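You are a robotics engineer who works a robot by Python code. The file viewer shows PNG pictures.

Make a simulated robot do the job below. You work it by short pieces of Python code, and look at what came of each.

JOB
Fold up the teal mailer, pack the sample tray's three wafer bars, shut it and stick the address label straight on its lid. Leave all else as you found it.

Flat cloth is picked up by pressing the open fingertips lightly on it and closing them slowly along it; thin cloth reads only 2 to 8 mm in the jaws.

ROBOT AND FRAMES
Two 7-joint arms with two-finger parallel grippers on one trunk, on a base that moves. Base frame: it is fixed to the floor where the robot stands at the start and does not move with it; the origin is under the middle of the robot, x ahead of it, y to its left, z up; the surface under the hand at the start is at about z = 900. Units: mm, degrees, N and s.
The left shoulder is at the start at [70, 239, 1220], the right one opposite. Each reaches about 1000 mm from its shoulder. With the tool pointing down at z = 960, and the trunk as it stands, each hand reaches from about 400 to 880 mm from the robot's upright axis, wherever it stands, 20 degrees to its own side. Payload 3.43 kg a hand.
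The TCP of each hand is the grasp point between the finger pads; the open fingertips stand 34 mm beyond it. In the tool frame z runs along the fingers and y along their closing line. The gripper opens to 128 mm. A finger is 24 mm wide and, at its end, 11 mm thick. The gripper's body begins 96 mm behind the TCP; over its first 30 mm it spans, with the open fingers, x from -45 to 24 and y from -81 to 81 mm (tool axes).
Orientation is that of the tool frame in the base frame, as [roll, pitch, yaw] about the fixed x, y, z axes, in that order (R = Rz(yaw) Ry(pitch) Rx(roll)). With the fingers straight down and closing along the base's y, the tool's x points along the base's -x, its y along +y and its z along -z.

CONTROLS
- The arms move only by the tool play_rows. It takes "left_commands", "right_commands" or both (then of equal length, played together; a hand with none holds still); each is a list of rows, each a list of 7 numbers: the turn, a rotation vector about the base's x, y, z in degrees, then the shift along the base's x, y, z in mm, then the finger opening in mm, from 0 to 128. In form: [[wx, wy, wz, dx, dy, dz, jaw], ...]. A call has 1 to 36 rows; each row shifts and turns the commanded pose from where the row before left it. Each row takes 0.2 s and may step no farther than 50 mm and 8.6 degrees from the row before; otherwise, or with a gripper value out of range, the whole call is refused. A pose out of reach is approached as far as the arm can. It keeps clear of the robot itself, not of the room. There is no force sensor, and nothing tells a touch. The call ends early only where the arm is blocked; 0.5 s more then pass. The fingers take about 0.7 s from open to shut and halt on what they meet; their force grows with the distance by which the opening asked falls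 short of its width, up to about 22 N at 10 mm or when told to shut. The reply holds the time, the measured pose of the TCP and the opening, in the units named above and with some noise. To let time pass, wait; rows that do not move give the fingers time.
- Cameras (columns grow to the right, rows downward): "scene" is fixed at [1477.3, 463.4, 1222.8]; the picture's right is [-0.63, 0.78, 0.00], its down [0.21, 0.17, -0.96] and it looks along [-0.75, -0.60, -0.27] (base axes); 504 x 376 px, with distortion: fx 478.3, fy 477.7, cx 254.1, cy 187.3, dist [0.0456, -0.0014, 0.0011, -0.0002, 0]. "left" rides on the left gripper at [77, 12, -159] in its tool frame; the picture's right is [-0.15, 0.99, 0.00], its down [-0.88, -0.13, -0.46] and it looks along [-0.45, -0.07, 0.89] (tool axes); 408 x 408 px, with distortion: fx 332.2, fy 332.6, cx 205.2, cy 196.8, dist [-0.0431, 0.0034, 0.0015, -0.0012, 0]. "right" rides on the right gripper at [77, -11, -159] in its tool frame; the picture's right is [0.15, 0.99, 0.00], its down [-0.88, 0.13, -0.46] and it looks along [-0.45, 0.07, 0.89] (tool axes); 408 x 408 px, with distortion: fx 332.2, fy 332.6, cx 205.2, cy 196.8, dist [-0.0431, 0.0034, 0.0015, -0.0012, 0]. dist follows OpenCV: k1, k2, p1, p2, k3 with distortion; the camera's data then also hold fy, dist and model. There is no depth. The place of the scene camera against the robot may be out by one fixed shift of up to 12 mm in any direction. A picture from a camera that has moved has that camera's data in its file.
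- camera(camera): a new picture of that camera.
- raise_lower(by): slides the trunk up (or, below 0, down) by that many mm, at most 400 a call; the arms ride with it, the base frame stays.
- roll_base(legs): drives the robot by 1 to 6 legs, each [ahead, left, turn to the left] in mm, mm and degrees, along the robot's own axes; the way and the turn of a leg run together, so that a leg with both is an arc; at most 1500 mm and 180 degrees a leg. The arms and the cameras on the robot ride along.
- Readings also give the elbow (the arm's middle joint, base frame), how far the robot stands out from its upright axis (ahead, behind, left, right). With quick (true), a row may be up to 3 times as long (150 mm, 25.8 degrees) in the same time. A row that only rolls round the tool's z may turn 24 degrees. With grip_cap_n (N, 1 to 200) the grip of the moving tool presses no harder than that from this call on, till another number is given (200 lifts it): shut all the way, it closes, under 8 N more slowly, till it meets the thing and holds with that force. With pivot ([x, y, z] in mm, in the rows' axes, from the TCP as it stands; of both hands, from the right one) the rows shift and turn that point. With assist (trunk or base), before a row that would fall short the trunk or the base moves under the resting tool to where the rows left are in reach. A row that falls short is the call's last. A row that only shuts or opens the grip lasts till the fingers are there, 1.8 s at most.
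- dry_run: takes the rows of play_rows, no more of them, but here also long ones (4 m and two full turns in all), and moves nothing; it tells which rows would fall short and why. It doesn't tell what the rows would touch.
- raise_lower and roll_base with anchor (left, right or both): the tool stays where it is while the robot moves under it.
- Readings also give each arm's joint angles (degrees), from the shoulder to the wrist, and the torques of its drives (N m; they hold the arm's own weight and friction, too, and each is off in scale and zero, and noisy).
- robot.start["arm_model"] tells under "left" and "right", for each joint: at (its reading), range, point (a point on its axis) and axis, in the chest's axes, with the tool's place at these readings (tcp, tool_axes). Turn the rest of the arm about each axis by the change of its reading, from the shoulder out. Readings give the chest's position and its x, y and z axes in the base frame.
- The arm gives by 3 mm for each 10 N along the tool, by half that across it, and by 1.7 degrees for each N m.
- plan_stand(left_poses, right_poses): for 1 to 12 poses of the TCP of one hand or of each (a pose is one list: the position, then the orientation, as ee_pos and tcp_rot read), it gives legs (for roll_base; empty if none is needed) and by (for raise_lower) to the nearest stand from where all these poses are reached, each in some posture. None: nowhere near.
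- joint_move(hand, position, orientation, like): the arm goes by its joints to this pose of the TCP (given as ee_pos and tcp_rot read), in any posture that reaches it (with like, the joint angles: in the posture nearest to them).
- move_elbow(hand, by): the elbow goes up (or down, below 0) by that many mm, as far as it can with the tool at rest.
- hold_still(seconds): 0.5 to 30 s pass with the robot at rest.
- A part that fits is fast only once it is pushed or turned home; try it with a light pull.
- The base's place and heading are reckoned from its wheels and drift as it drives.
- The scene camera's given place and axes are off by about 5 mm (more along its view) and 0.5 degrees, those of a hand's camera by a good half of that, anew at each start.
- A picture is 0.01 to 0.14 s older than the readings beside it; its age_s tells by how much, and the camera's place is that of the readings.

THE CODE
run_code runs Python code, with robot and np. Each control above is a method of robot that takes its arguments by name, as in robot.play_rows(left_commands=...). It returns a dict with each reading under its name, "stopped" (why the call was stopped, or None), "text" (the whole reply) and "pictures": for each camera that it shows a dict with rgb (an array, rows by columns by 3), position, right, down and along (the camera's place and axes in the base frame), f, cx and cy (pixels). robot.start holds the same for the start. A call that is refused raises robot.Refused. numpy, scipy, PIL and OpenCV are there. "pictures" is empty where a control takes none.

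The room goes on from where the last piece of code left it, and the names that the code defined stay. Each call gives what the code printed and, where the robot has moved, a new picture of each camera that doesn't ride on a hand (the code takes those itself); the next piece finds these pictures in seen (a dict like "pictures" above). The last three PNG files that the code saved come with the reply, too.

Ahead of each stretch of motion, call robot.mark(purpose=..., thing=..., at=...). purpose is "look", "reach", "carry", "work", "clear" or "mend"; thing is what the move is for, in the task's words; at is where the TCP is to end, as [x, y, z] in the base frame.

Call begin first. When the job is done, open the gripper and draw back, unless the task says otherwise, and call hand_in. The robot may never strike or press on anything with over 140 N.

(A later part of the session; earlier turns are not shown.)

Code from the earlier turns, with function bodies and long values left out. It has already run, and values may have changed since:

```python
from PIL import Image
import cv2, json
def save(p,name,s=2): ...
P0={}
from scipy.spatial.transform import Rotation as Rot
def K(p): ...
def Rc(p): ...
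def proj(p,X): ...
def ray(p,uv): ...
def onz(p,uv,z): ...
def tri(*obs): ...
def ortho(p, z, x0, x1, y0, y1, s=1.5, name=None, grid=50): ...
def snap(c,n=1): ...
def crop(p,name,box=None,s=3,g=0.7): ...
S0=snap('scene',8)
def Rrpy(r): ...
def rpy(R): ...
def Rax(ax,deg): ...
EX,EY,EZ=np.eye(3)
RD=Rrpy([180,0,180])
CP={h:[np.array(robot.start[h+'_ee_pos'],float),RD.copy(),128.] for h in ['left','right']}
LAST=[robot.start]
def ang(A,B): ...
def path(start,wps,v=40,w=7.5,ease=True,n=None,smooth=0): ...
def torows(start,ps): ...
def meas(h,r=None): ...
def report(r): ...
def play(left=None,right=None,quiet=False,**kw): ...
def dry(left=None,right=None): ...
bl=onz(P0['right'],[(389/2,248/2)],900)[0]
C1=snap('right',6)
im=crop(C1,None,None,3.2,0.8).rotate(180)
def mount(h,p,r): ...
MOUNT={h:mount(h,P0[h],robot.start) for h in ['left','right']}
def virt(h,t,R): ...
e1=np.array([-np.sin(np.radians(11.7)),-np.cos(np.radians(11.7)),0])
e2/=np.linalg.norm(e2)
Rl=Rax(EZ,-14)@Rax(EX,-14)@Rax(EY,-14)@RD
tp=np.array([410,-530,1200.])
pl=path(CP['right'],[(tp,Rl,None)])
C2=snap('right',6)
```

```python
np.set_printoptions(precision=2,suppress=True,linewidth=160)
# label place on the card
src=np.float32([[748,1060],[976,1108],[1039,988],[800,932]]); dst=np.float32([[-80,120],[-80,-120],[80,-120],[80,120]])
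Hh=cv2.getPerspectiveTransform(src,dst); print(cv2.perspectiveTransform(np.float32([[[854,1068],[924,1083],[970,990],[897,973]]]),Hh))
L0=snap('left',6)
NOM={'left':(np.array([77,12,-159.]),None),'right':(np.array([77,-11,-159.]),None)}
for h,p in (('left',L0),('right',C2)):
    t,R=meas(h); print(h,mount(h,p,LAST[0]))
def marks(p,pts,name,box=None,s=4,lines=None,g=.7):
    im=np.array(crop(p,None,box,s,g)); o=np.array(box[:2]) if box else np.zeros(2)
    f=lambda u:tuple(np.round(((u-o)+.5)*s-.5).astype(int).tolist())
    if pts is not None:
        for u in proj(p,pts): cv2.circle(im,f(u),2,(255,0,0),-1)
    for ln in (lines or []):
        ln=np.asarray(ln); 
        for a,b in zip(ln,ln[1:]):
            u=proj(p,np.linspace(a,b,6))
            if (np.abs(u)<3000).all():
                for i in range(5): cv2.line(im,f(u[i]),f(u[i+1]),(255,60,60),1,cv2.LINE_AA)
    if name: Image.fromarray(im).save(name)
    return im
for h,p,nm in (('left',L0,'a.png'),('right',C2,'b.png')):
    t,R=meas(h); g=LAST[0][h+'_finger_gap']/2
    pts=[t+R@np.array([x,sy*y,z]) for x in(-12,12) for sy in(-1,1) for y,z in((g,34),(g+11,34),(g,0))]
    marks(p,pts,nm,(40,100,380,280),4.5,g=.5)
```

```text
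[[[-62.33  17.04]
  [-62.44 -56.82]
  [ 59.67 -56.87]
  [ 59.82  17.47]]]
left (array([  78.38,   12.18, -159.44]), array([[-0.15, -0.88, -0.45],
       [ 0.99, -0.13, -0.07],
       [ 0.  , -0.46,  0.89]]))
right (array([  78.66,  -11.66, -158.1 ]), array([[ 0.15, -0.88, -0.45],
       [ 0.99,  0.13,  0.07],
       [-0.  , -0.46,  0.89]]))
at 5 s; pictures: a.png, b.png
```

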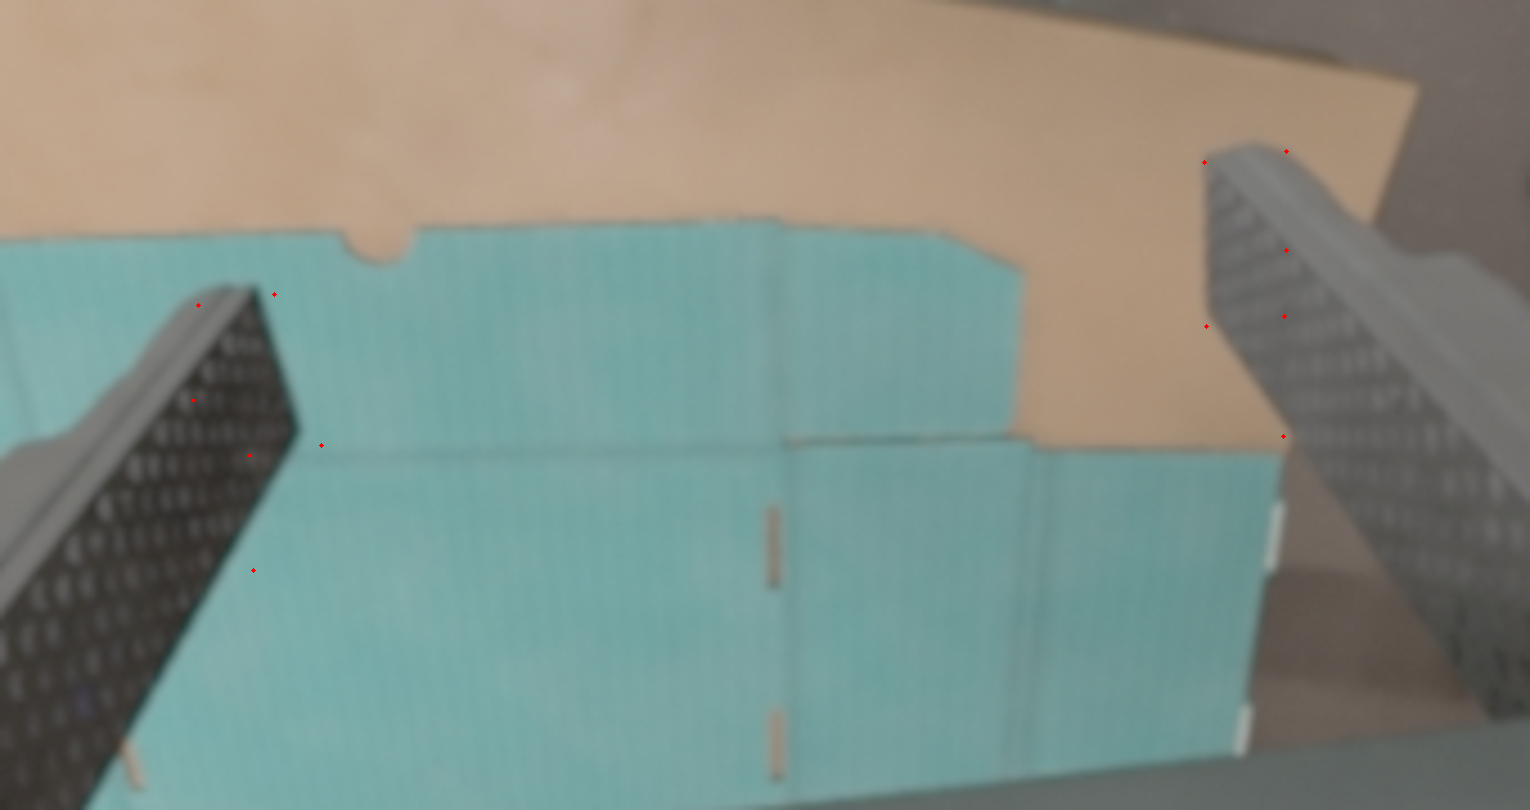

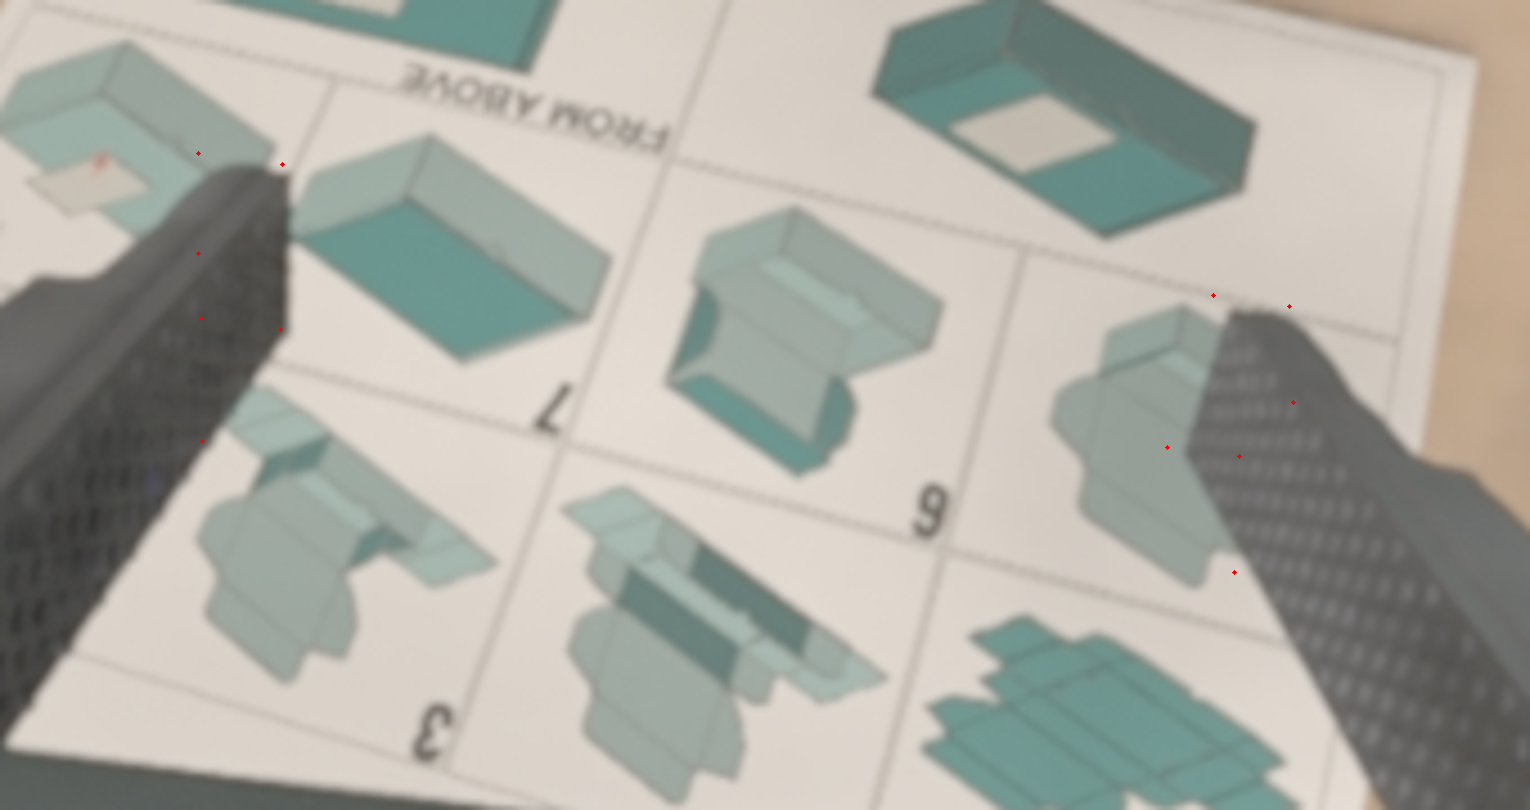

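```python
from scipy.optimize import least_squares
AM=robot.start['arm_model']
def chest(r=None):
    r=r or LAST[0]; return np.array(r['chest position'],float),np.array(r['chest axes'],float).T
def rod(a,t):
    Kx=np.array([[0,-a[2],a[1]],[a[2],0,-a[0]],[-a[1],a[0],0]]);return np.eye(3)+np.sin(t)*Kx+(1-np.cos(t))*Kx@Kx
for h in AM:
    m=AM[h]; m['A']=np.array(m['axis']);m['A']/=np.linalg.norm(m['A'],axis=1)[:,None];m['P']=np.array(m['point']);m['T']=Rot.from_matrix(np.array(m['tool_axes']).T).as_matrix()
def fk(h,q,ch=None):
    m=AM[h]; t,R=ch or chest(); R=R.copy();t=t.copy();pts=[];axs=[]
    for i in range(7):
        pts.append(R@m['P'][i]+t);axs.append(R@m['A'][i])
        Ri=rod(m['A'][i],np.radians(q[i]-m['at'][i])); t=t+R@(m['P'][i]-Ri@m['P'][i]); R=R@Ri
    return R@np.array(m['tcp'])+t,R@m['T'],np.array(pts),np.array(axs)
def jac(h,q,ch=None):
    p,R,pts,axs=fk(h,q,ch); return p,R,np.vstack([np.cross(axs,p-pts).T,axs.T]),pts
def ik(h,p,R,q0,ch=None,it=60):
    q=np.array(q0,float);rg=np.array(AM[h]['range']);lo,hi=rg[:,0]+3,rg[:,1]-3;W=np.r_[1,1,1,300,300,300]
    for k in range(it):
        pp,RR,J,pts=jac(h,q,ch); e=np.r_[p-pp,Rot.from_matrix(R@RR.T).as_rotvec()]*W
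        if np.linalg.norm(e)<.3 and k>2: break
        J=J*W[:,None]; mid=(lo+hi)/2; z=-((q-mid)/((hi-lo)/2))**7*.05
        Ji=J.T@np.linalg.inv(J@J.T+100*np.eye(6)); dq=Ji@e+(z-Ji@J@z)*(k<it-15)
        dq*=min(1,.3/np.abs(dq).max()); q=np.clip(q+np.degrees(dq),lo,hi)
    return q,np.linalg.norm(e),pts
def Q(h): return np.array(LAST[0][h+'_joint angles'])
print(fk('right',Q('right'))[:2],meas('right'))
def track(h,wps,ch,q0,start,lab=None):
    q=q0;cur=start
    for i,w in enumerate(wps):
        for ps in path(cur,[(w[0],w[1],None)],ease=False): q,e,pts=ik(h,ps[0],ps[1],q,ch,25)
        cur=[np.array(w[0],float),w[1],128]; print(h,lab[i] if lab else i,'err %.1f'%e,np.round(q).astype(int),'elbow',np.round(pts[3]).astype(int))
ch0=(np.array([0,0,1220.]),np.eye(3))
D=540
W=lambda a,b,z:np.array([D+a,b,900+z])
track('right',[(W(-100,-50,60),Rax(EY,-10)@Rax(EZ,-90)@RD),(W(0,-50,100),Rax(EY,-10)@Rax(EZ,-90)@RD),(W(-90,-170,60),RD),(W(120,-170,40),Rax(EX,8)@RD),(W(0,-220,40),Rax(EX,8)@RD),(W(0,-90,50),Rax(EX,-20)@RD),(W(230,-560,15),Rax(EZ,-10)@RD)],ch0,Q('right'),CP['right'])
track('left',[(W(-10,100,30),Rax(EX,-30)@RD),(W(-10,110,30),Rax(EX,-45)@RD),(W(0,220,40),Rax(EX,-8)@RD),(W(0,90,50),Rax(EX,20)@RD)],ch0,Q('left'),CP['left'])
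ortho(L0,903,600,900,-200,300,3,'a.png',grid=20);
```

```text
(array([ 402.71, -528.38, 1206.45]), array([[-0.96,  0.23,  0.18],
       [ 0.18,  0.94, -0.28],
       [-0.23, -0.24, -0.94]])) (array([ 407. , -530. , 1203.6]), array([[-0.96,  0.23,  0.17],
       [ 0.18,  0.94, -0.28],
       [-0.23, -0.24, -0.94]]))
right 0 err 154.1 [ -63  144   63  135 -101   65   25] elbow [ 396 -466 1374]
right 1 err 143.8 [-63 144  65 118 -90  66   4] elbow [ 396 -466 1375]
right 2 err 14.9 [-63 144  52 130 -87  59 -93] elbow [ 396 -469 1369]
right 3 err 118.4 [ -63  144   47   91  -62   52 -134] elbow [ 396 -470 1366]
right 4 err 0.0 [ -61  142   40  114  -74   47 -120] elbow [ 386 -483 1369]
right 5 err 211.7 [-63 144  60 111 -82  79 -91] elbow [ 396 -467 1373]
right 6 err 263.7 [ -63  143   37   36  -43   71 -169] elbow [ 393 -478 1360]
left 0 err 0.0 [  74   45  -83  115  -90   63 -114] elbow [ 380  521 1136]
left 1 err 0.0 [  66   51  -78  113  -80   52 -129] elbow [ 337  554 1107]
left 2 err 0.0 [  82   49  -88  114  -92   82 -115] elbow [ 368  544 1182]
left 3 err 0.0 [ 91  17 -99 103 -92 101 -94] elbow [ 484  339 1224]
at 5 s; pictures: a.png
```

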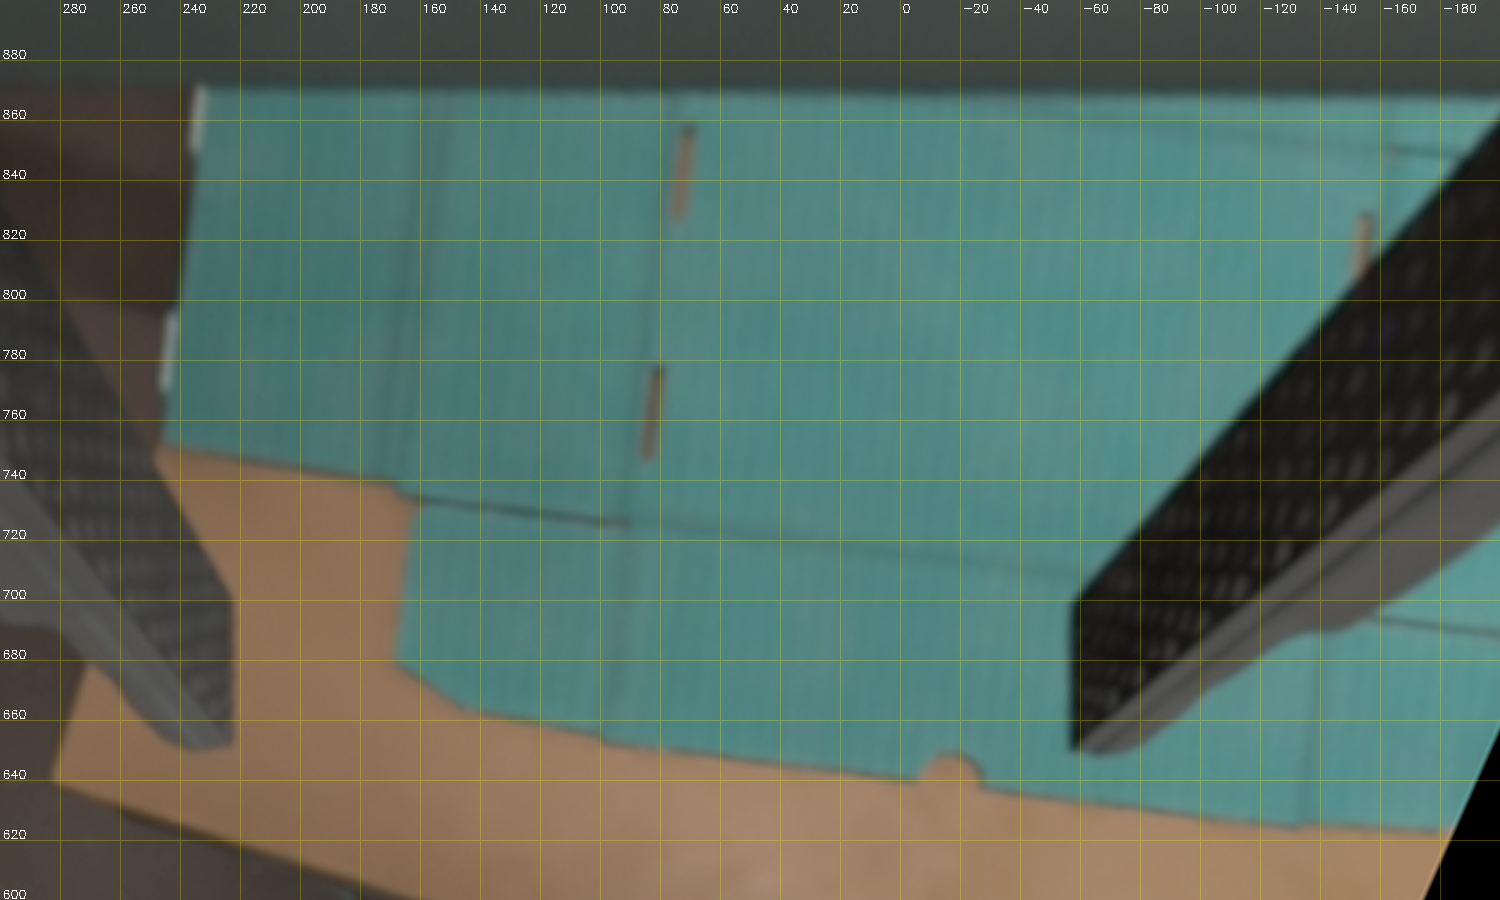

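```python
def ik(h,p,R,q0,ch=None,it=60,ez=None):
    q=np.array(q0,float);rg=np.array(AM[h]['range']);lo,hi=rg[:,0]+3,rg[:,1]-3;W=np.r_[1,1,1,300,300,300]
    for k in range(it):
        pp,RR,ptz,axs=fk(h,q,ch);pts=ptz; J=np.vstack([np.cross(axs,pp-pts).T,axs.T]); e=np.r_[p-pp,Rot.from_matrix(R@RR.T).as_rotvec()]*W
        if ez is None and np.linalg.norm(e)<.3 and k>2: break
        J=J*W[:,None]; mid=(lo+hi)/2; z=-((q-mid)/((hi-lo)/2))**9*.05
        if ez is not None:
            g=np.cross(axs,pts[3]-pts)[:,2]*(np.arange(7)<3); z=z+g*(ez-pts[3,2])/(g@g+1e4)*.5
        Ji=J.T@np.linalg.inv(J@J.T+100*np.eye(6)); dq=Ji@e+(z-Ji@J@z)*(k<it-8)
        dq*=min(1,.3/(np.abs(dq).max()+1e-9)); q=np.clip(q+np.degrees(dq),lo,hi)
    return q,np.linalg.norm(e),pts
def track(h,wps,ch,q0,ez=None):
    q=q0;cur=None
    for lab,p,R in wps:
        if cur is None: q,e,pts=ik(h,p,R,q,ch,80,ez)
        else:
            for ps in path(cur,[(p,R,None)],v=80,w=15,ease=False): q,e,pts=ik(h,ps[0],ps[1],q,ch,25,ez)
        cur=[np.array(p,float),R,128]; print(h,lab.ljust(10),'err %.1f'%e,np.round(q).astype(int),'elbow',np.round(pts[3]).astype(int))
for D,tz in ((560,120),):
  W=lambda a,b,z:np.array([D+a,b,900+z])
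  ch0=(np.array([0,0,1220.+tz]),np.eye(3))
  wr=[('catch',W(-120,-30,38),Rax(EY,-8)@Rax(EZ,-90)@RD),('over',W(-60,-30,80),Rax(EY,-30)@Rax(EZ,-90)@RD),('ear',W(-90,-170,60),RD),('bear',W(110,-160,40),Rax(EX,8)@RD),('side',W(0,-240,40),Rax(EX,8)@RD),('side2',W(0,-100,100),Rax(EX,35)@RD),('press',W(0,-90,50),Rax(EX,-20)@RD),('hold',W(0,-90,30),Rax(EX,35)@RD),('wing',W(50,-130,190),Rax(EX,70)@RD),('bar',W(230,-560,15),Rax(EZ,-10)@Rax(EY,-10)@RD)]
  for q0 in ([110,40,-70,115,-90,80,-114],[110,40,-70,115,90,-80,66]):
    track('right',wr,ch0,np.array(q0,float),1330);print()
```

```text
right catch      err 0.0 [  89   15 -120  122 -116   69   24] elbow [ 486 -323 1320]
right over       err 0.0 [  90   15 -119  127 -135   82   33] elbow [ 488 -318 1327]
right ear        err 0.0 [  90   38 -115  122 -104   69  -93] elbow [ 422 -478 1326]
right bear       err 0.0 [  87   28 -113   81  -82   59 -130] elbow [ 456 -415 1312]
right side       err 0.0 [  89   45 -116  105  -93   57 -121] elbow [ 388 -522 1323]
right side2      err 0.0 [  88   43 -111  106  -76   39 -128] elbow [ 400 -507 1317]
right press      err 0.0 [  90   13 -117   95  -95   83  -96] elbow [ 490 -303 1324]
right hold       err 0.0 [  85   38 -119  101  -74   30 -133] elbow [ 419 -478 1298]
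right wing       err 9.4 [  63   50  -76   92  -38   50 -169] elbow [ 337 -547 1216]
right bar        err 104.5 [  74   27  -93    8  -80   64 -169] elbow [ 441 -417 1233]

right catch      err 28.6 [  44   18  -68  122   44 -112  169] elbow [ 368 -346 1056]
right over       err 7.5 [  46   18  -71  127   23 -112  169] elbow [ 374 -345 1062]
right ear        err 0.0 [  90   38 -115  122   76  -69   87] elbow [ 421 -479 1326]
right bear       err 0.0 [  87   28 -113   81   98  -59   50] elbow [ 456 -415 1312]
right side       err 0.0 [  89   45 -116  105   87  -57   59] elbow [ 387 -522 1323]
right side2      err 0.0 [  88   43 -111  106  104  -39   52] elbow [ 400 -507 1317]
right press      err 0.0 [  89   13 -117   95   85  -83   84] elbow [ 490 -303 1324]
right hold       err 0.0 [  86   38 -119  101  106  -29   47] elbow [ 420 -478 1299]
right wing       err 0.0 [ 77  51 -97  92 159 -44  -4] elbow [ 354 -549 1272]
right bar        err 11.7 [  78   33 -116   23  118  -58   -3] elbow [ 446 -403 1226]
at 5 s; pictures: none, as the robot has not moved
```

```python
def sync(r=None,hands=('left','right')):
    r=r or LAST[0]; LAST[0]=r
    for h in hands:
        p,R=meas(h,r); CP[h]=[p,R,CP[h][2]]
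robot.mark(purpose='reach',thing='teal mailer',at=[640,-60,1160])
r=robot.raise_lower(by=120); sync(r); report(r)
Rc0=Rax(EY,-8)@Rax(EZ,-90)@RD
q,e,pts=ik('right',np.array([410,-70,1150.]),Rc0,[100,20,-110,122,-110,80,24],None,80,1400); print(q,e,pts[3])
r=robot.joint_move(hand='right',position=[410,-70,1150],orientation=list(rpy(Rc0)),like=[float(x) for x in q]); sync(r); report(r); print(r['text'][:300])
```

```text
left pos [ 590.4  100.  1278.4] err [0. 0. 0.] rot err [0. 0. 0.] gap 128.4 q [ 103   27  -82   96  -76  103 -108] elbow [ 458  402 1436]
right pos [ 407.9 -529.8 1322.4] err [0. 0. 0.] rot err [0. 0. 0.] gap 127.8 q [  12  120    3  125  -77   85 -135] elbow [  58 -609 1553]
clock 6.7 stopped None chest [3.7, -1.9, 1338.9]
[ 99.6   25.62 -91.53 136.52 -89.59  88.4   20.87] 2.590865274194854e-13 [ 464.26 -396.05 1405.26]
left pos [ 590.2  100.6 1277.8] err [0. 0. 0.] rot err [0. 0. 0.] gap 128.4 q [ 103   27  -82   97  -76  103 -108] elbow [ 456  402 1438]
right pos [ 409.8  -70.7 1149.2] err [0. 0. 0.] rot err [0. 0. 0.] gap 127.8 q [ 98  26 -89 138 -90  91  22] elbow [ 464 -394 1398]
clock 12.4 stopped None chest [6.4, -0.4, 1339.3]
clock: 12.4
left_ee_pos: [590.2, 100.6, 1277.8]
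left_tcp_rot: [180.0, -0.1, -180.0]
left_finger_gap: 128.4
left_joint angles: [103.4, 26.6, -81.6, 96.7, -76.3, 102.6, -107.5]
left_joint torques: [22.64, -3.02, 8.08, -1.27, -0.06, 0.43, -0.46]
left_elbow: [456.1, 401.5, 1438.5]
right_ee_pos: [409.8,
at 12 s; pictures: scene
```

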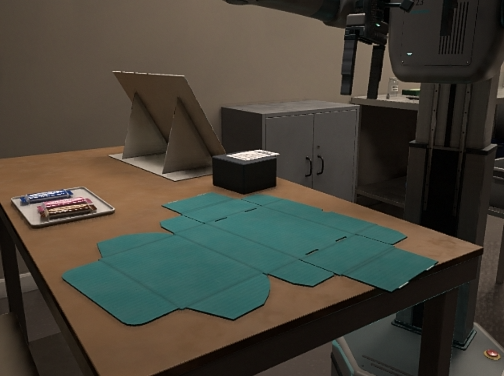

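```python
r=robot.roll_base(legs=[[243,44,-6.9]]); sync(r); report(r); print(r['robot x, y, heading'])
def shot(h,n=6):
    p=snap(h,n)
    if h!='scene': p['tcp'],p['R']=meas(h); p['gap']=LAST[0][h+'_finger_gap']
    p['cam']=h; return p
L1=shot('left');R1=shot('right')
crop(L1,'a.png',None,3);crop(R1,'b.png',None,3);
```

```text
left pos [ 841.6   56.9 1279.4] err [0. 0. 0.] rot err [0. 0. 0.] gap 128.4 q [ 104   27  -82   97  -76  103 -107] elbow [ 750  371 1438]
right pos [ 641.5  -89.6 1151.4] err [0. 0. 0.] rot err [0. 0. 0.] gap 127.8 q [ 98  26 -89 138 -90  91  22] elbow [ 659 -418 1395]
clock 14.8 stopped None chest [250.0, 30.7, 1338.0]
[246.5, 32.7, -7.3]
at 15 s; pictures: scene, a.png, b.png
```

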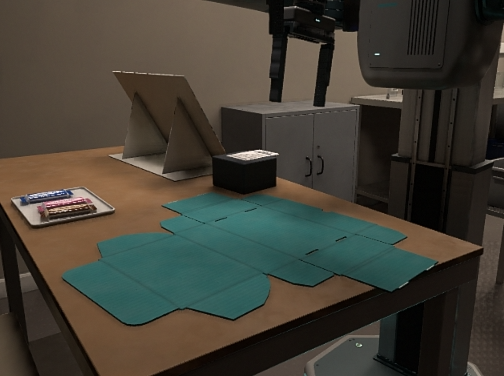

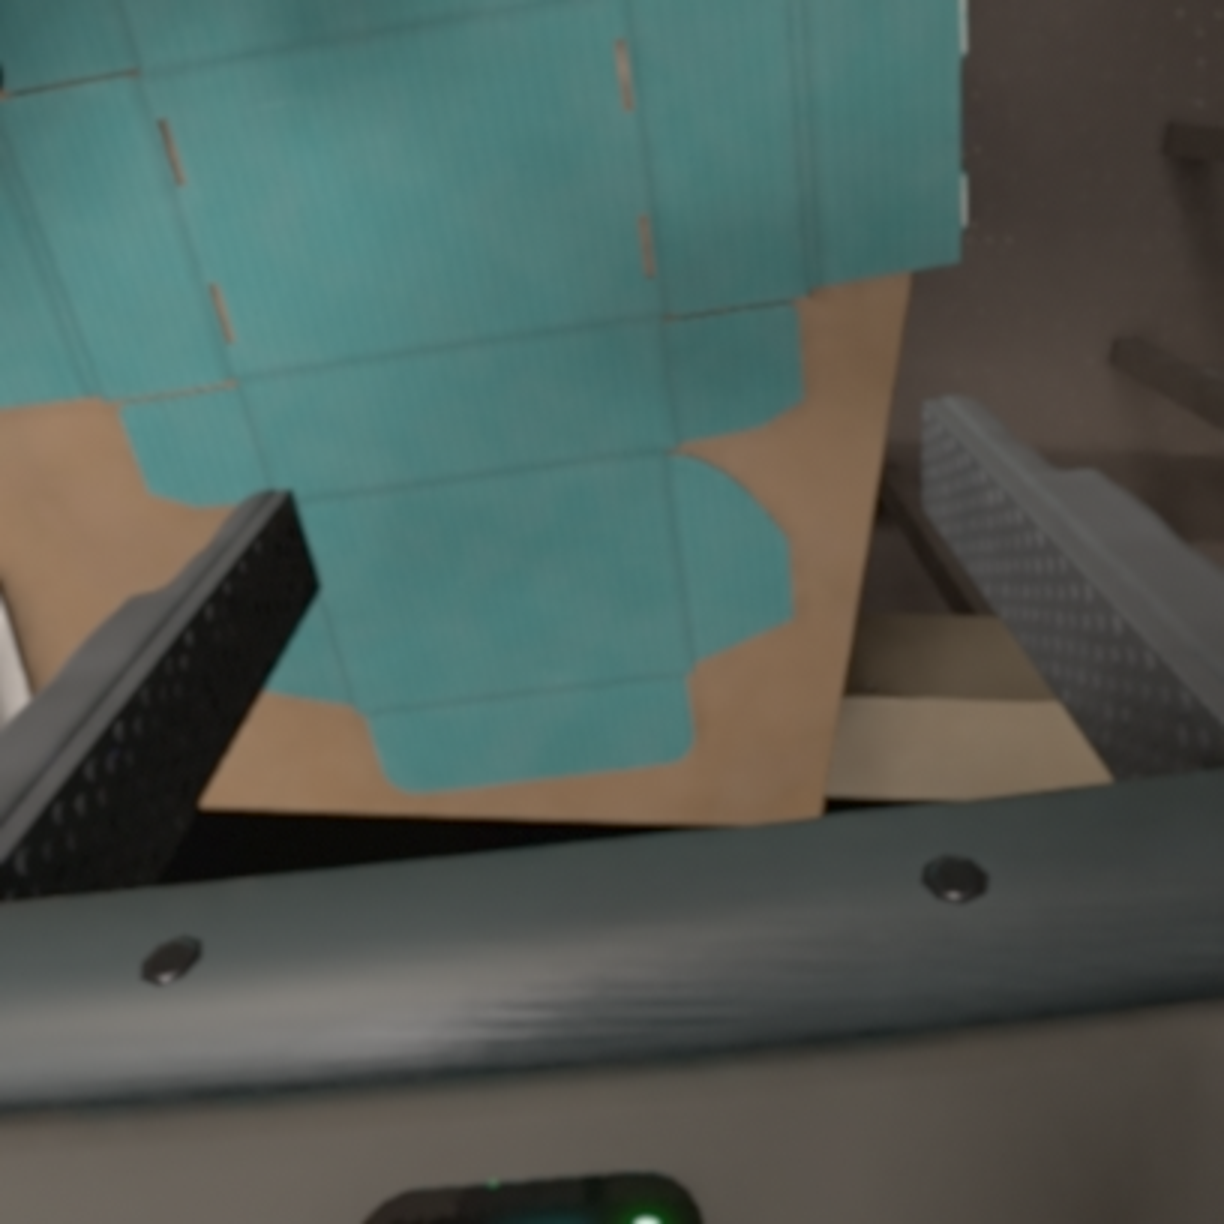

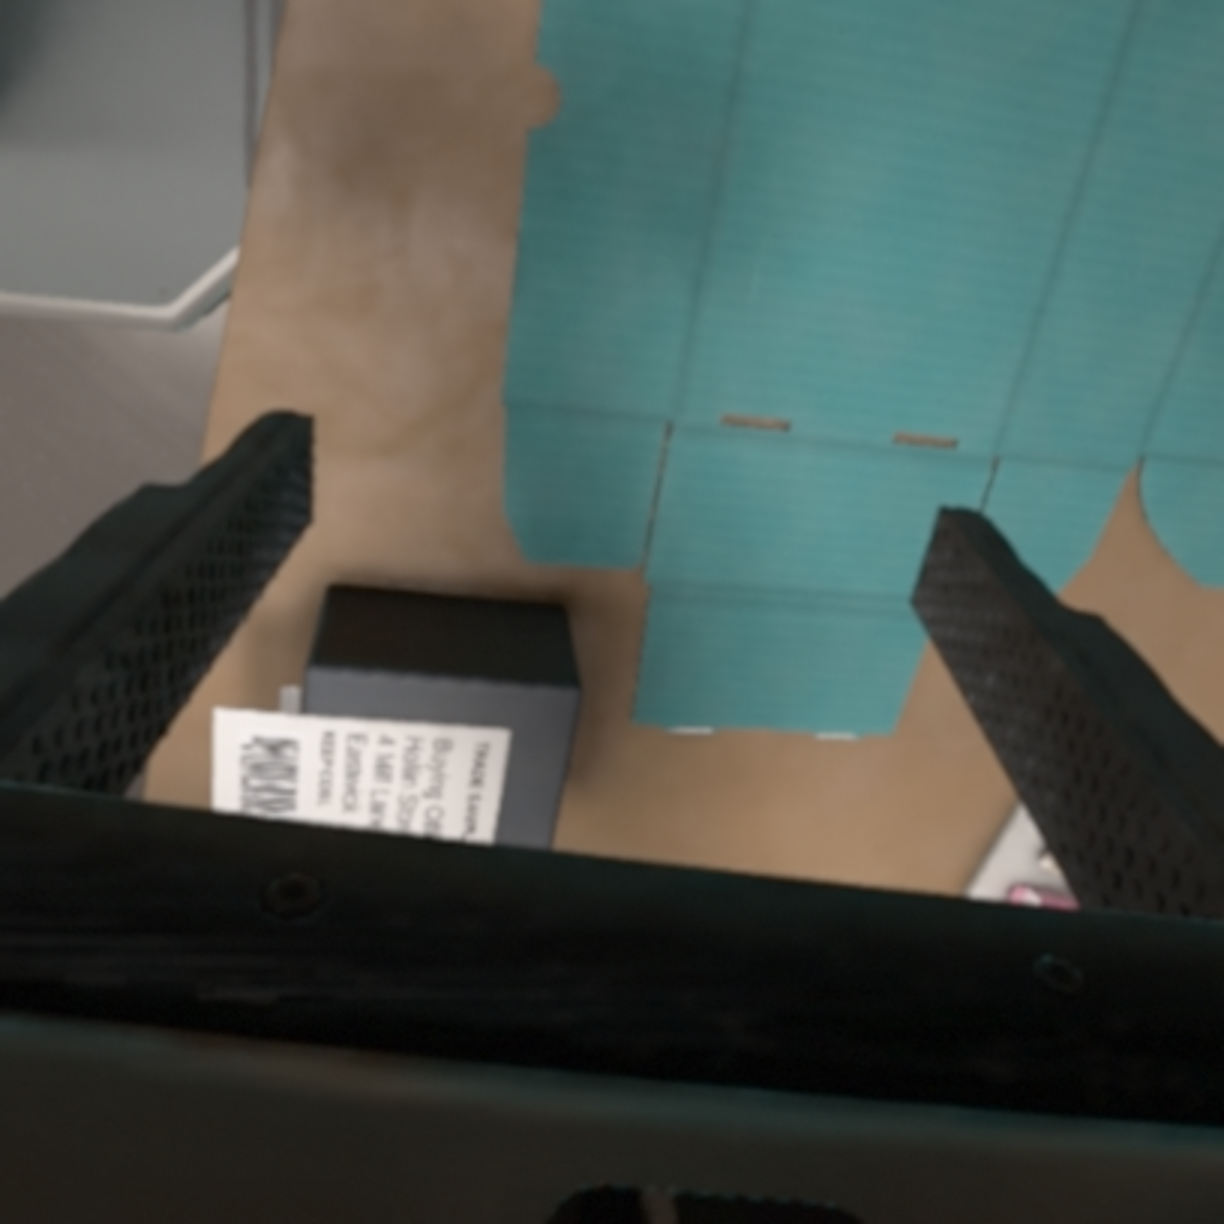

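```python
def U(X,Y,s=3,o=(0,0)): return np.array([(X+.5)/s-.5+o[0],(Y+.5)/s-.5+o[1]])
CAL={'left':np.zeros(6),'right':np.zeros(6),'scene':np.zeros(6)}
def cal(p,c=None):
    c=CAL[p['cam']] if c is None else c
    q=dict(p);A=Rc(p).T; q['position']=p['position']+A@c[:3]; A=A@Rot.from_rotvec(np.radians(c[3:])).as_matrix(); q['right'],q['down'],q['along']=A.T; return q
S0['cam']='scene'
for p in (L1,R1): print(p['R'].T@(p['position']-p['tcp']))
def feat(n,d):
    W2,L2,sb,s0,s1,ib,ia,H,LL,lb,nb,wb=d
    k,sa,sb_=n
    return {'base':(sa*W2,sb_*L2),'slot0':(sa*s0,sb_*sb),'slot1':(sa*s1,sb_*sb),'inner':(sa*ia,sb_*ib),'hinge':(W2+H,sb_*wb),'tuck':(W2+H+LL,sb_*lb),'notch':(-W2-H,sb_*nb),'ftop':(-W2-H,sb_*(L2-2))}[k]
OBS=[]
def add(p,lst,s=3,o=(0,0),w=1):
    for n,xy in lst: OBS.append((p,n,U(*xy,s,o),w))
add(L1,[(('base',-1,-1),(139,72)),(('base',1,-1),(236,384)),(('base',1,1),(664,319)),(('slot1',-1,-1),(165,120)),(('slot0',-1,-1),(181,184)),(('slot0',1,-1),(215,284)),(('slot1',1,-1),(230,344)),(('slot1',-1,1),(621,41)),(('slot0',-1,1),(629,110)),(('slot0',1,1),(644,216)),(('slot1',1,1),(650,277)),(('inner',1,1),(961,261)),(('hinge',1,1),(672,453)),(('tuck',1,1),(690,674))])
add(R1,[(('base',-1,-1),(669,424)),(('base',1,-1),(997,458)),(('slot1',-1,-1),(722,420)),(('slot0',-1,-1),(790,427)),(('slot0',1,-1),(894,438)),(('slot1',1,-1),(958,443)),(('inner',-1,-1),(634,722)),(('inner',1,-1),(893,735)),(('notch',-1,1),(538,63)),(('notch',-1,-1),(528,128)),(('ftop',-1,-1),(504,404)),(('hinge',1,-1),(1139,462))])
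add(S0,[(('slot1',1,-1),(990,249)),(('slot0',1,-1),(1061,224)),(('slot0',-1,-1),(1169,191)),(('slot1',-1,-1),(1240,169)),(('base',1,-1),(932,262)),(('base',-1,-1),(1270,155)),(('hinge',1,-1),(745,325)),(('inner',1,-1),(670,153)),(('inner',-1,-1),(972,72)),(('tuck',1,-1),(292,480)),(('tuck',1,1),(778,768))],6,(50,180))
add(S0,[(('slot1',1,1),(335,447)),(('slot0',1,1),(410,416)),(('slot0',-1,1),(515,368)),(('slot1',-1,1),(579,342)),(('base',1,1),(292,476)),(('base',-1,1),(630,325)),(('inner',1,1),(851,666)),(('inner',-1,1),(1129,490)),(('notch',-1,-1),(434,175))],6,(250,180))
FOBS=[(L1,(12,-1),U(257,288,4.5,(40,100))),(L1,(-12,-1),U(300,429,4.5,(40,100))),(L1,(12,1),U(1204,162,4.5,(40,100))),(L1,(-12,1),U(1207,305,4.5,(40,100))),
(R1,(12,-1),U(290,178,4.5,(40,100))),(R1,(-12,-1),U(288,330,4.5,(40,100))),(R1,(12,1),U(1232,313,4.5,(40,100))),(R1,(-12,1),U(1186,455,4.5,(40,100)))]
def unpack(x): return dict(left=x[0:6],right=x[6:12],scene=x[12:18]),x[18:22],x[22:34],x[34:36]
def res(x,zprior=(903,5)):
    c,(X0,Y0,Z0,th),d,(fw,fl)=unpack(x);Rb=Rax(EZ,th);o=[]
    for p,n,uv,w in OBS:
        a,b=feat(n,d); o+=list((proj(cal(p,c[p['cam']]),np.array([X0,Y0,Z0])+Rb@[a,b,0])[0]-uv)*w/.6)
    for p,(fx,sy),uv in FOBS:
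        o+=list((proj(cal(p,c[p['cam']]),p['tcp']+p['R']@[np.sign(fx)*fw,sy*p['gap']/2,fl])[0]-uv)/.7)
    for h in ('left','right'): o+=list(c[h]/np.r_[2.5,2.5,2.5,.35,.35,.35])
    o+=list(c['scene']/np.r_[10,10,12,.6,.6,.6]); o+=[(Z0-zprior[0])/zprior[1],(fw-11.5)/.7,(fl-34)/.5]
    return np.array(o)
x0=np.r_[np.zeros(18),789,-34,903,-6.9,78,115,110,26,56,273,70,73,150,108,11,110,11.5,34]
sol=least_squares(res,x0); c,bp,dims,ff=unpack(sol.x); print(c,bp,dims,ff,'rms',np.sqrt(np.mean(sol.fun**2)))
print(np.sqrt(np.diag(np.linalg.inv(sol.jac.T@sol.jac)))[18:22])
print(sol.fun[:2*len(OBS)+16].reshape(-1,2).T.round(1))
CAL.update(c)
```

```text
[  77.09   10.5  -159.48]
[  77.18  -11.11 -158.41]
{'left': array([ 2.7 , -0.36,  3.2 , -0.18, -0.02, -0.32]), 'right': array([-1.57, -1.48,  1.71,  0.26, -0.19, -0.3 ]), 'scene': array([-6.01,  7.58,  8.95, -0.21,  0.22,  0.37])} [792.04 -35.54 898.76  -6.94] [ 78.43 118.88 114.56  25.05  56.17 275.78  70.06  73.11 149.99 107.37  11.19 113.61] [10.83 33.71] rms 0.6423755274948417
[1.19 1.   2.9  0.14]
[[-0.1  0.4  0.4 -1.5  0.9 -0.9  0.9 -0.4  0.2 -0.4  0.7 -0.5 -0.2  0.2  1.2  0.8  0.3  0.1  0.6 -0.2  0.2 -0.7 -1.2  0.6 -1.3 -0.5 -0.2  0.   0.4 -1.5 -1.3
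   0.   1.1  0.2 -0.2  0.4 -0.2  0.3 -0.7  0.1 -0.2  0.8  1.  -0.9  0.1  0.7  0.2  0.2  0.4 -0.3  0.3  0.3 -0.7  0.1]
 [ 0.4 -0.2  0.1 -0.   0.8  0.4 -0.7 -0.3  0.3  0.2  0.6  0.1 -1.9  0.3 -0.3 -0.  -0.5 -0.4 -0.3  0.7  1.3 -0.1 -0.1  0.4 -1.2  0.3 -0.3  0.4  0.1  0.6 -0.2
  -0.1 -0.1 -0.3  0.6 -0.6  0.2  0.3 -0.  -0.1 -0.6  0.2 -0.2  0.7 -0.6  0.1 -0.5 -0.8 -0.8  1.9  0.7  0.1  0.2 -0.9]]
at 15 s; pictures: none, as the robot has not moved
```

```python
np.set_printoptions(precision=1,suppress=True,linewidth=170)
B={'o':np.array([792.,-35.5,897.]),'R':Rax(EZ,-6.94)}
def Wp(p): return B['o']+B['R']@np.asarray(p,float)
def Bp(p): return (np.asarray(p,float)-B['o'])@B['R']
def pose(tip,Rl,jaw,tp=(0,0,34)):
    R=B['R']@Rl; return [Wp(tip)-R@np.array(tp,float),R,float(jaw)]
def ori(yaw=0,fwd=0,left=0):
    # fwd: tip points ahead; left: tip points to the left
    return Rax(EY,-fwd)@Rax(EX,left)@Rax(EZ,yaw)@RD
def tipB(h,tp=(0,0,34)):
    p,R=meas(h); return Bp(p+R@np.array(tp,float))
robot.mark(purpose='reach',thing='teal mailer: base panel and front wall',at=list(pose([10,50,0],ori(),100)[0]))
pl=path(CP['left'],[pose([10,50,60],ori(),100)],v=45)
pr=path(CP['right'],[pose([-162,-70,45],ori(-90,5),90,(0,-45,34))],n=len(pl))
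dry(pl,pr)
play(pl,pr)
L2=shot('left');R2=shot('right')
crop(L2,'a.png',None,3);crop(R2,'b.png',None,3);
```

```text
every row is in reach
left pos [809.4  14.9 990.9] err [ 1.4  2.  -0.1] rot err [-0.2 -0.2 -0.2] gap 99.6 q [ 84  23 -98 104 -99  80 -98] elbow [ 762  347 1290]
right pos [666.5 -90.5 979.5] err [ 2.2 -0.  -0.3] rot err [-0.3  0.1 -0.3] gap 89.9 q [  81   26 -102  129 -111   84   16] elbow [ 658 -423 1270]
clock 17.6 stopped None chest [252.3, 29.3, 1338.6]
at 18 s; pictures: scene, a.png, b.png
```

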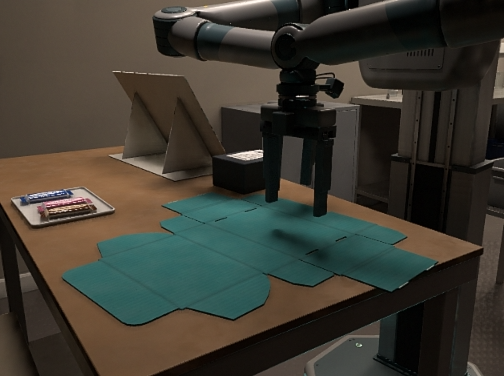

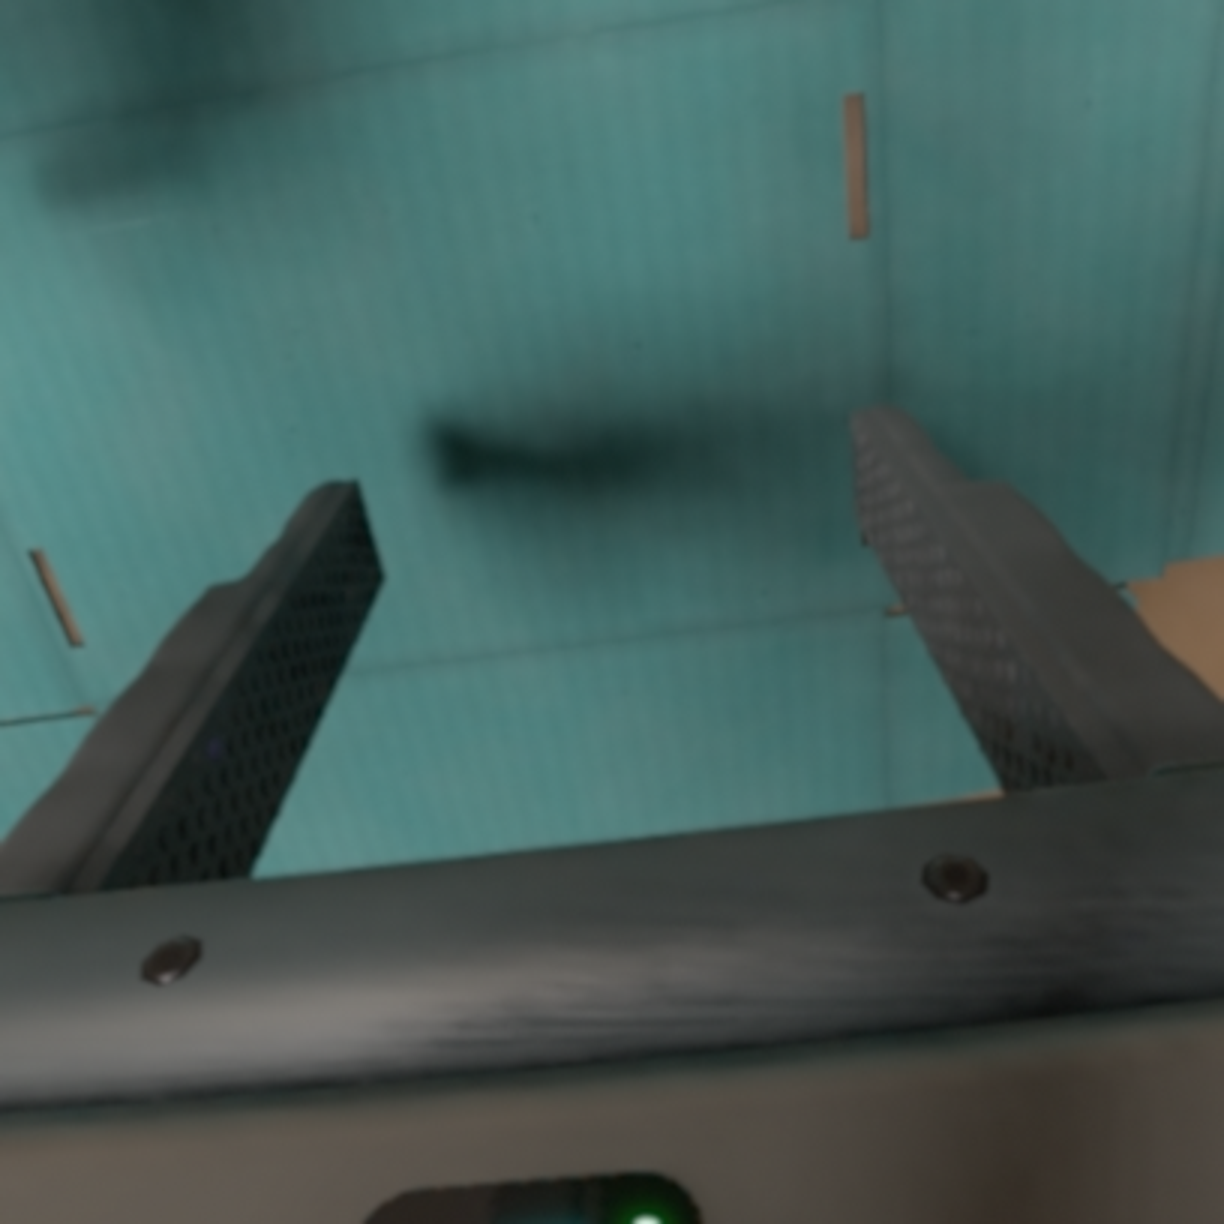

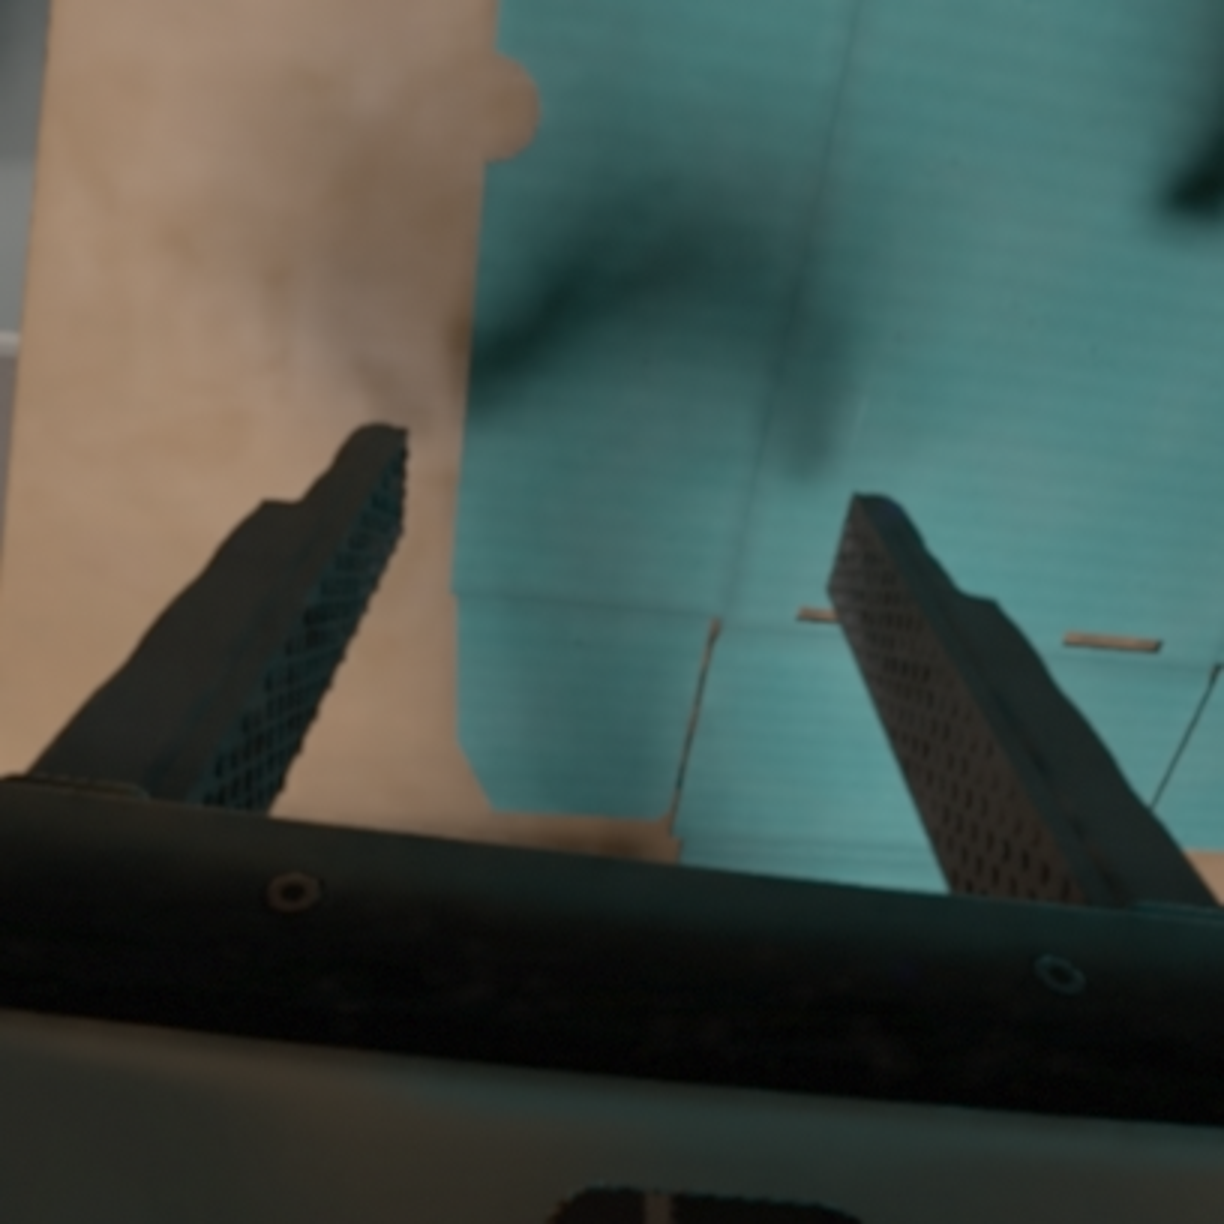

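```python
add(L2,[(('slot1',-1,1),(854,95)),(('slot0',-1,1),(859,239)),(('slot0',1,-1),(36,551)),(('slot1',1,-1),(77,645)),(('base',1,-1),(94,711)),(('base',1,1),(886,611))])
add(R2,[(('notch',-1,1),(497,54)),(('notch',-1,-1),(484,163)),(('ftop',-1,-1),(453,592)),(('slot1',-1,-1),(798,613)),(('slot0',1,-1),(1065,638)),(('slot1',1,-1),(1160,646))])
FOBS+=[(L2,(12,-1),U(358,482)),(L2,(-12,-1),U(385,578)),(L2,(12,1),U(851,417)),(R2,(12,-1),U(407,430)),(R2,(12,1),U(854,493)),(R2,(-12,1),U(827,588))]
sol=least_squares(res,sol.x); c,bp,dims,ff=unpack(sol.x); print(c,bp,dims,ff,'rms',np.sqrt(np.mean(sol.fun**2)))
print(np.sqrt(np.diag(np.linalg.inv(sol.jac.T@sol.jac)))[18:22])
print(sol.fun[2*46:2*len(OBS)+28].reshape(-1,2).T.round(1))
CAL.update(c)
B['o']=np.array([bp[0],bp[1],bp[2]-2]);B['R']=Rax(EZ,bp[3])
def orthoB(p,z,a0,a1,b0,b1,s=3,name=None,grid=20):
    q=cal(p); q=dict(q); q['position']=Bp(q['position'])
    for k in('right','down','along'): q[k]=q[k]@B['R']
    return ortho(q,z,a0,a1,b0,b1,s,name,grid)
orthoB(L1,2,-100,390,-200,300,2.8,'a.png');orthoB(R1,2,-170,200,-300,20,3.6,'b.png');orthoB(R2,2,-180,100,-220,30,5,'c.png',10);
```

```text
{'left': array([ 2.1, -1. ,  3.6, -0.3,  0.2, -0.3]), 'right': array([-1.8, -1. ,  1.5,  0.4, -0. , -0.2]), 'scene': array([-5. ,  8.8,  4.2, -0.2,  0.1,  0.3])} [793.5 -34.7 897.6  -6.8] [ 78.9 119.5 115.2  25.   56.4 276.7  70.3  73.5 150.3 107.5  11.  114.1] [10.9 33.8] rms 0.8323698395992335
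[0.4 0.3 1.  0.1]
[[-1.9 -1.4 -0.7  0.4 -0.5 -0.5  0.   2.  -0.5  1.2  0.6  0.7 -0.7 -0.5  0.4 -0.5 -0.4 -0.4 -1.8 -0.9  2.3  1.7  1.   2.9 -1.5 -0.8]
 [-0.  -1.  -1.  -0.1 -0.9  0.  -1.3 -0.7 -1.5  0.4  0.3  0.8 -0.6 -0.4 -0.8  2.4  0.9  0.8 -0.2 -0.9  0.7  0.2  0.4  0.3  0.9  0.5]]
at 18 s; pictures: a.png, b.png, c.png
```

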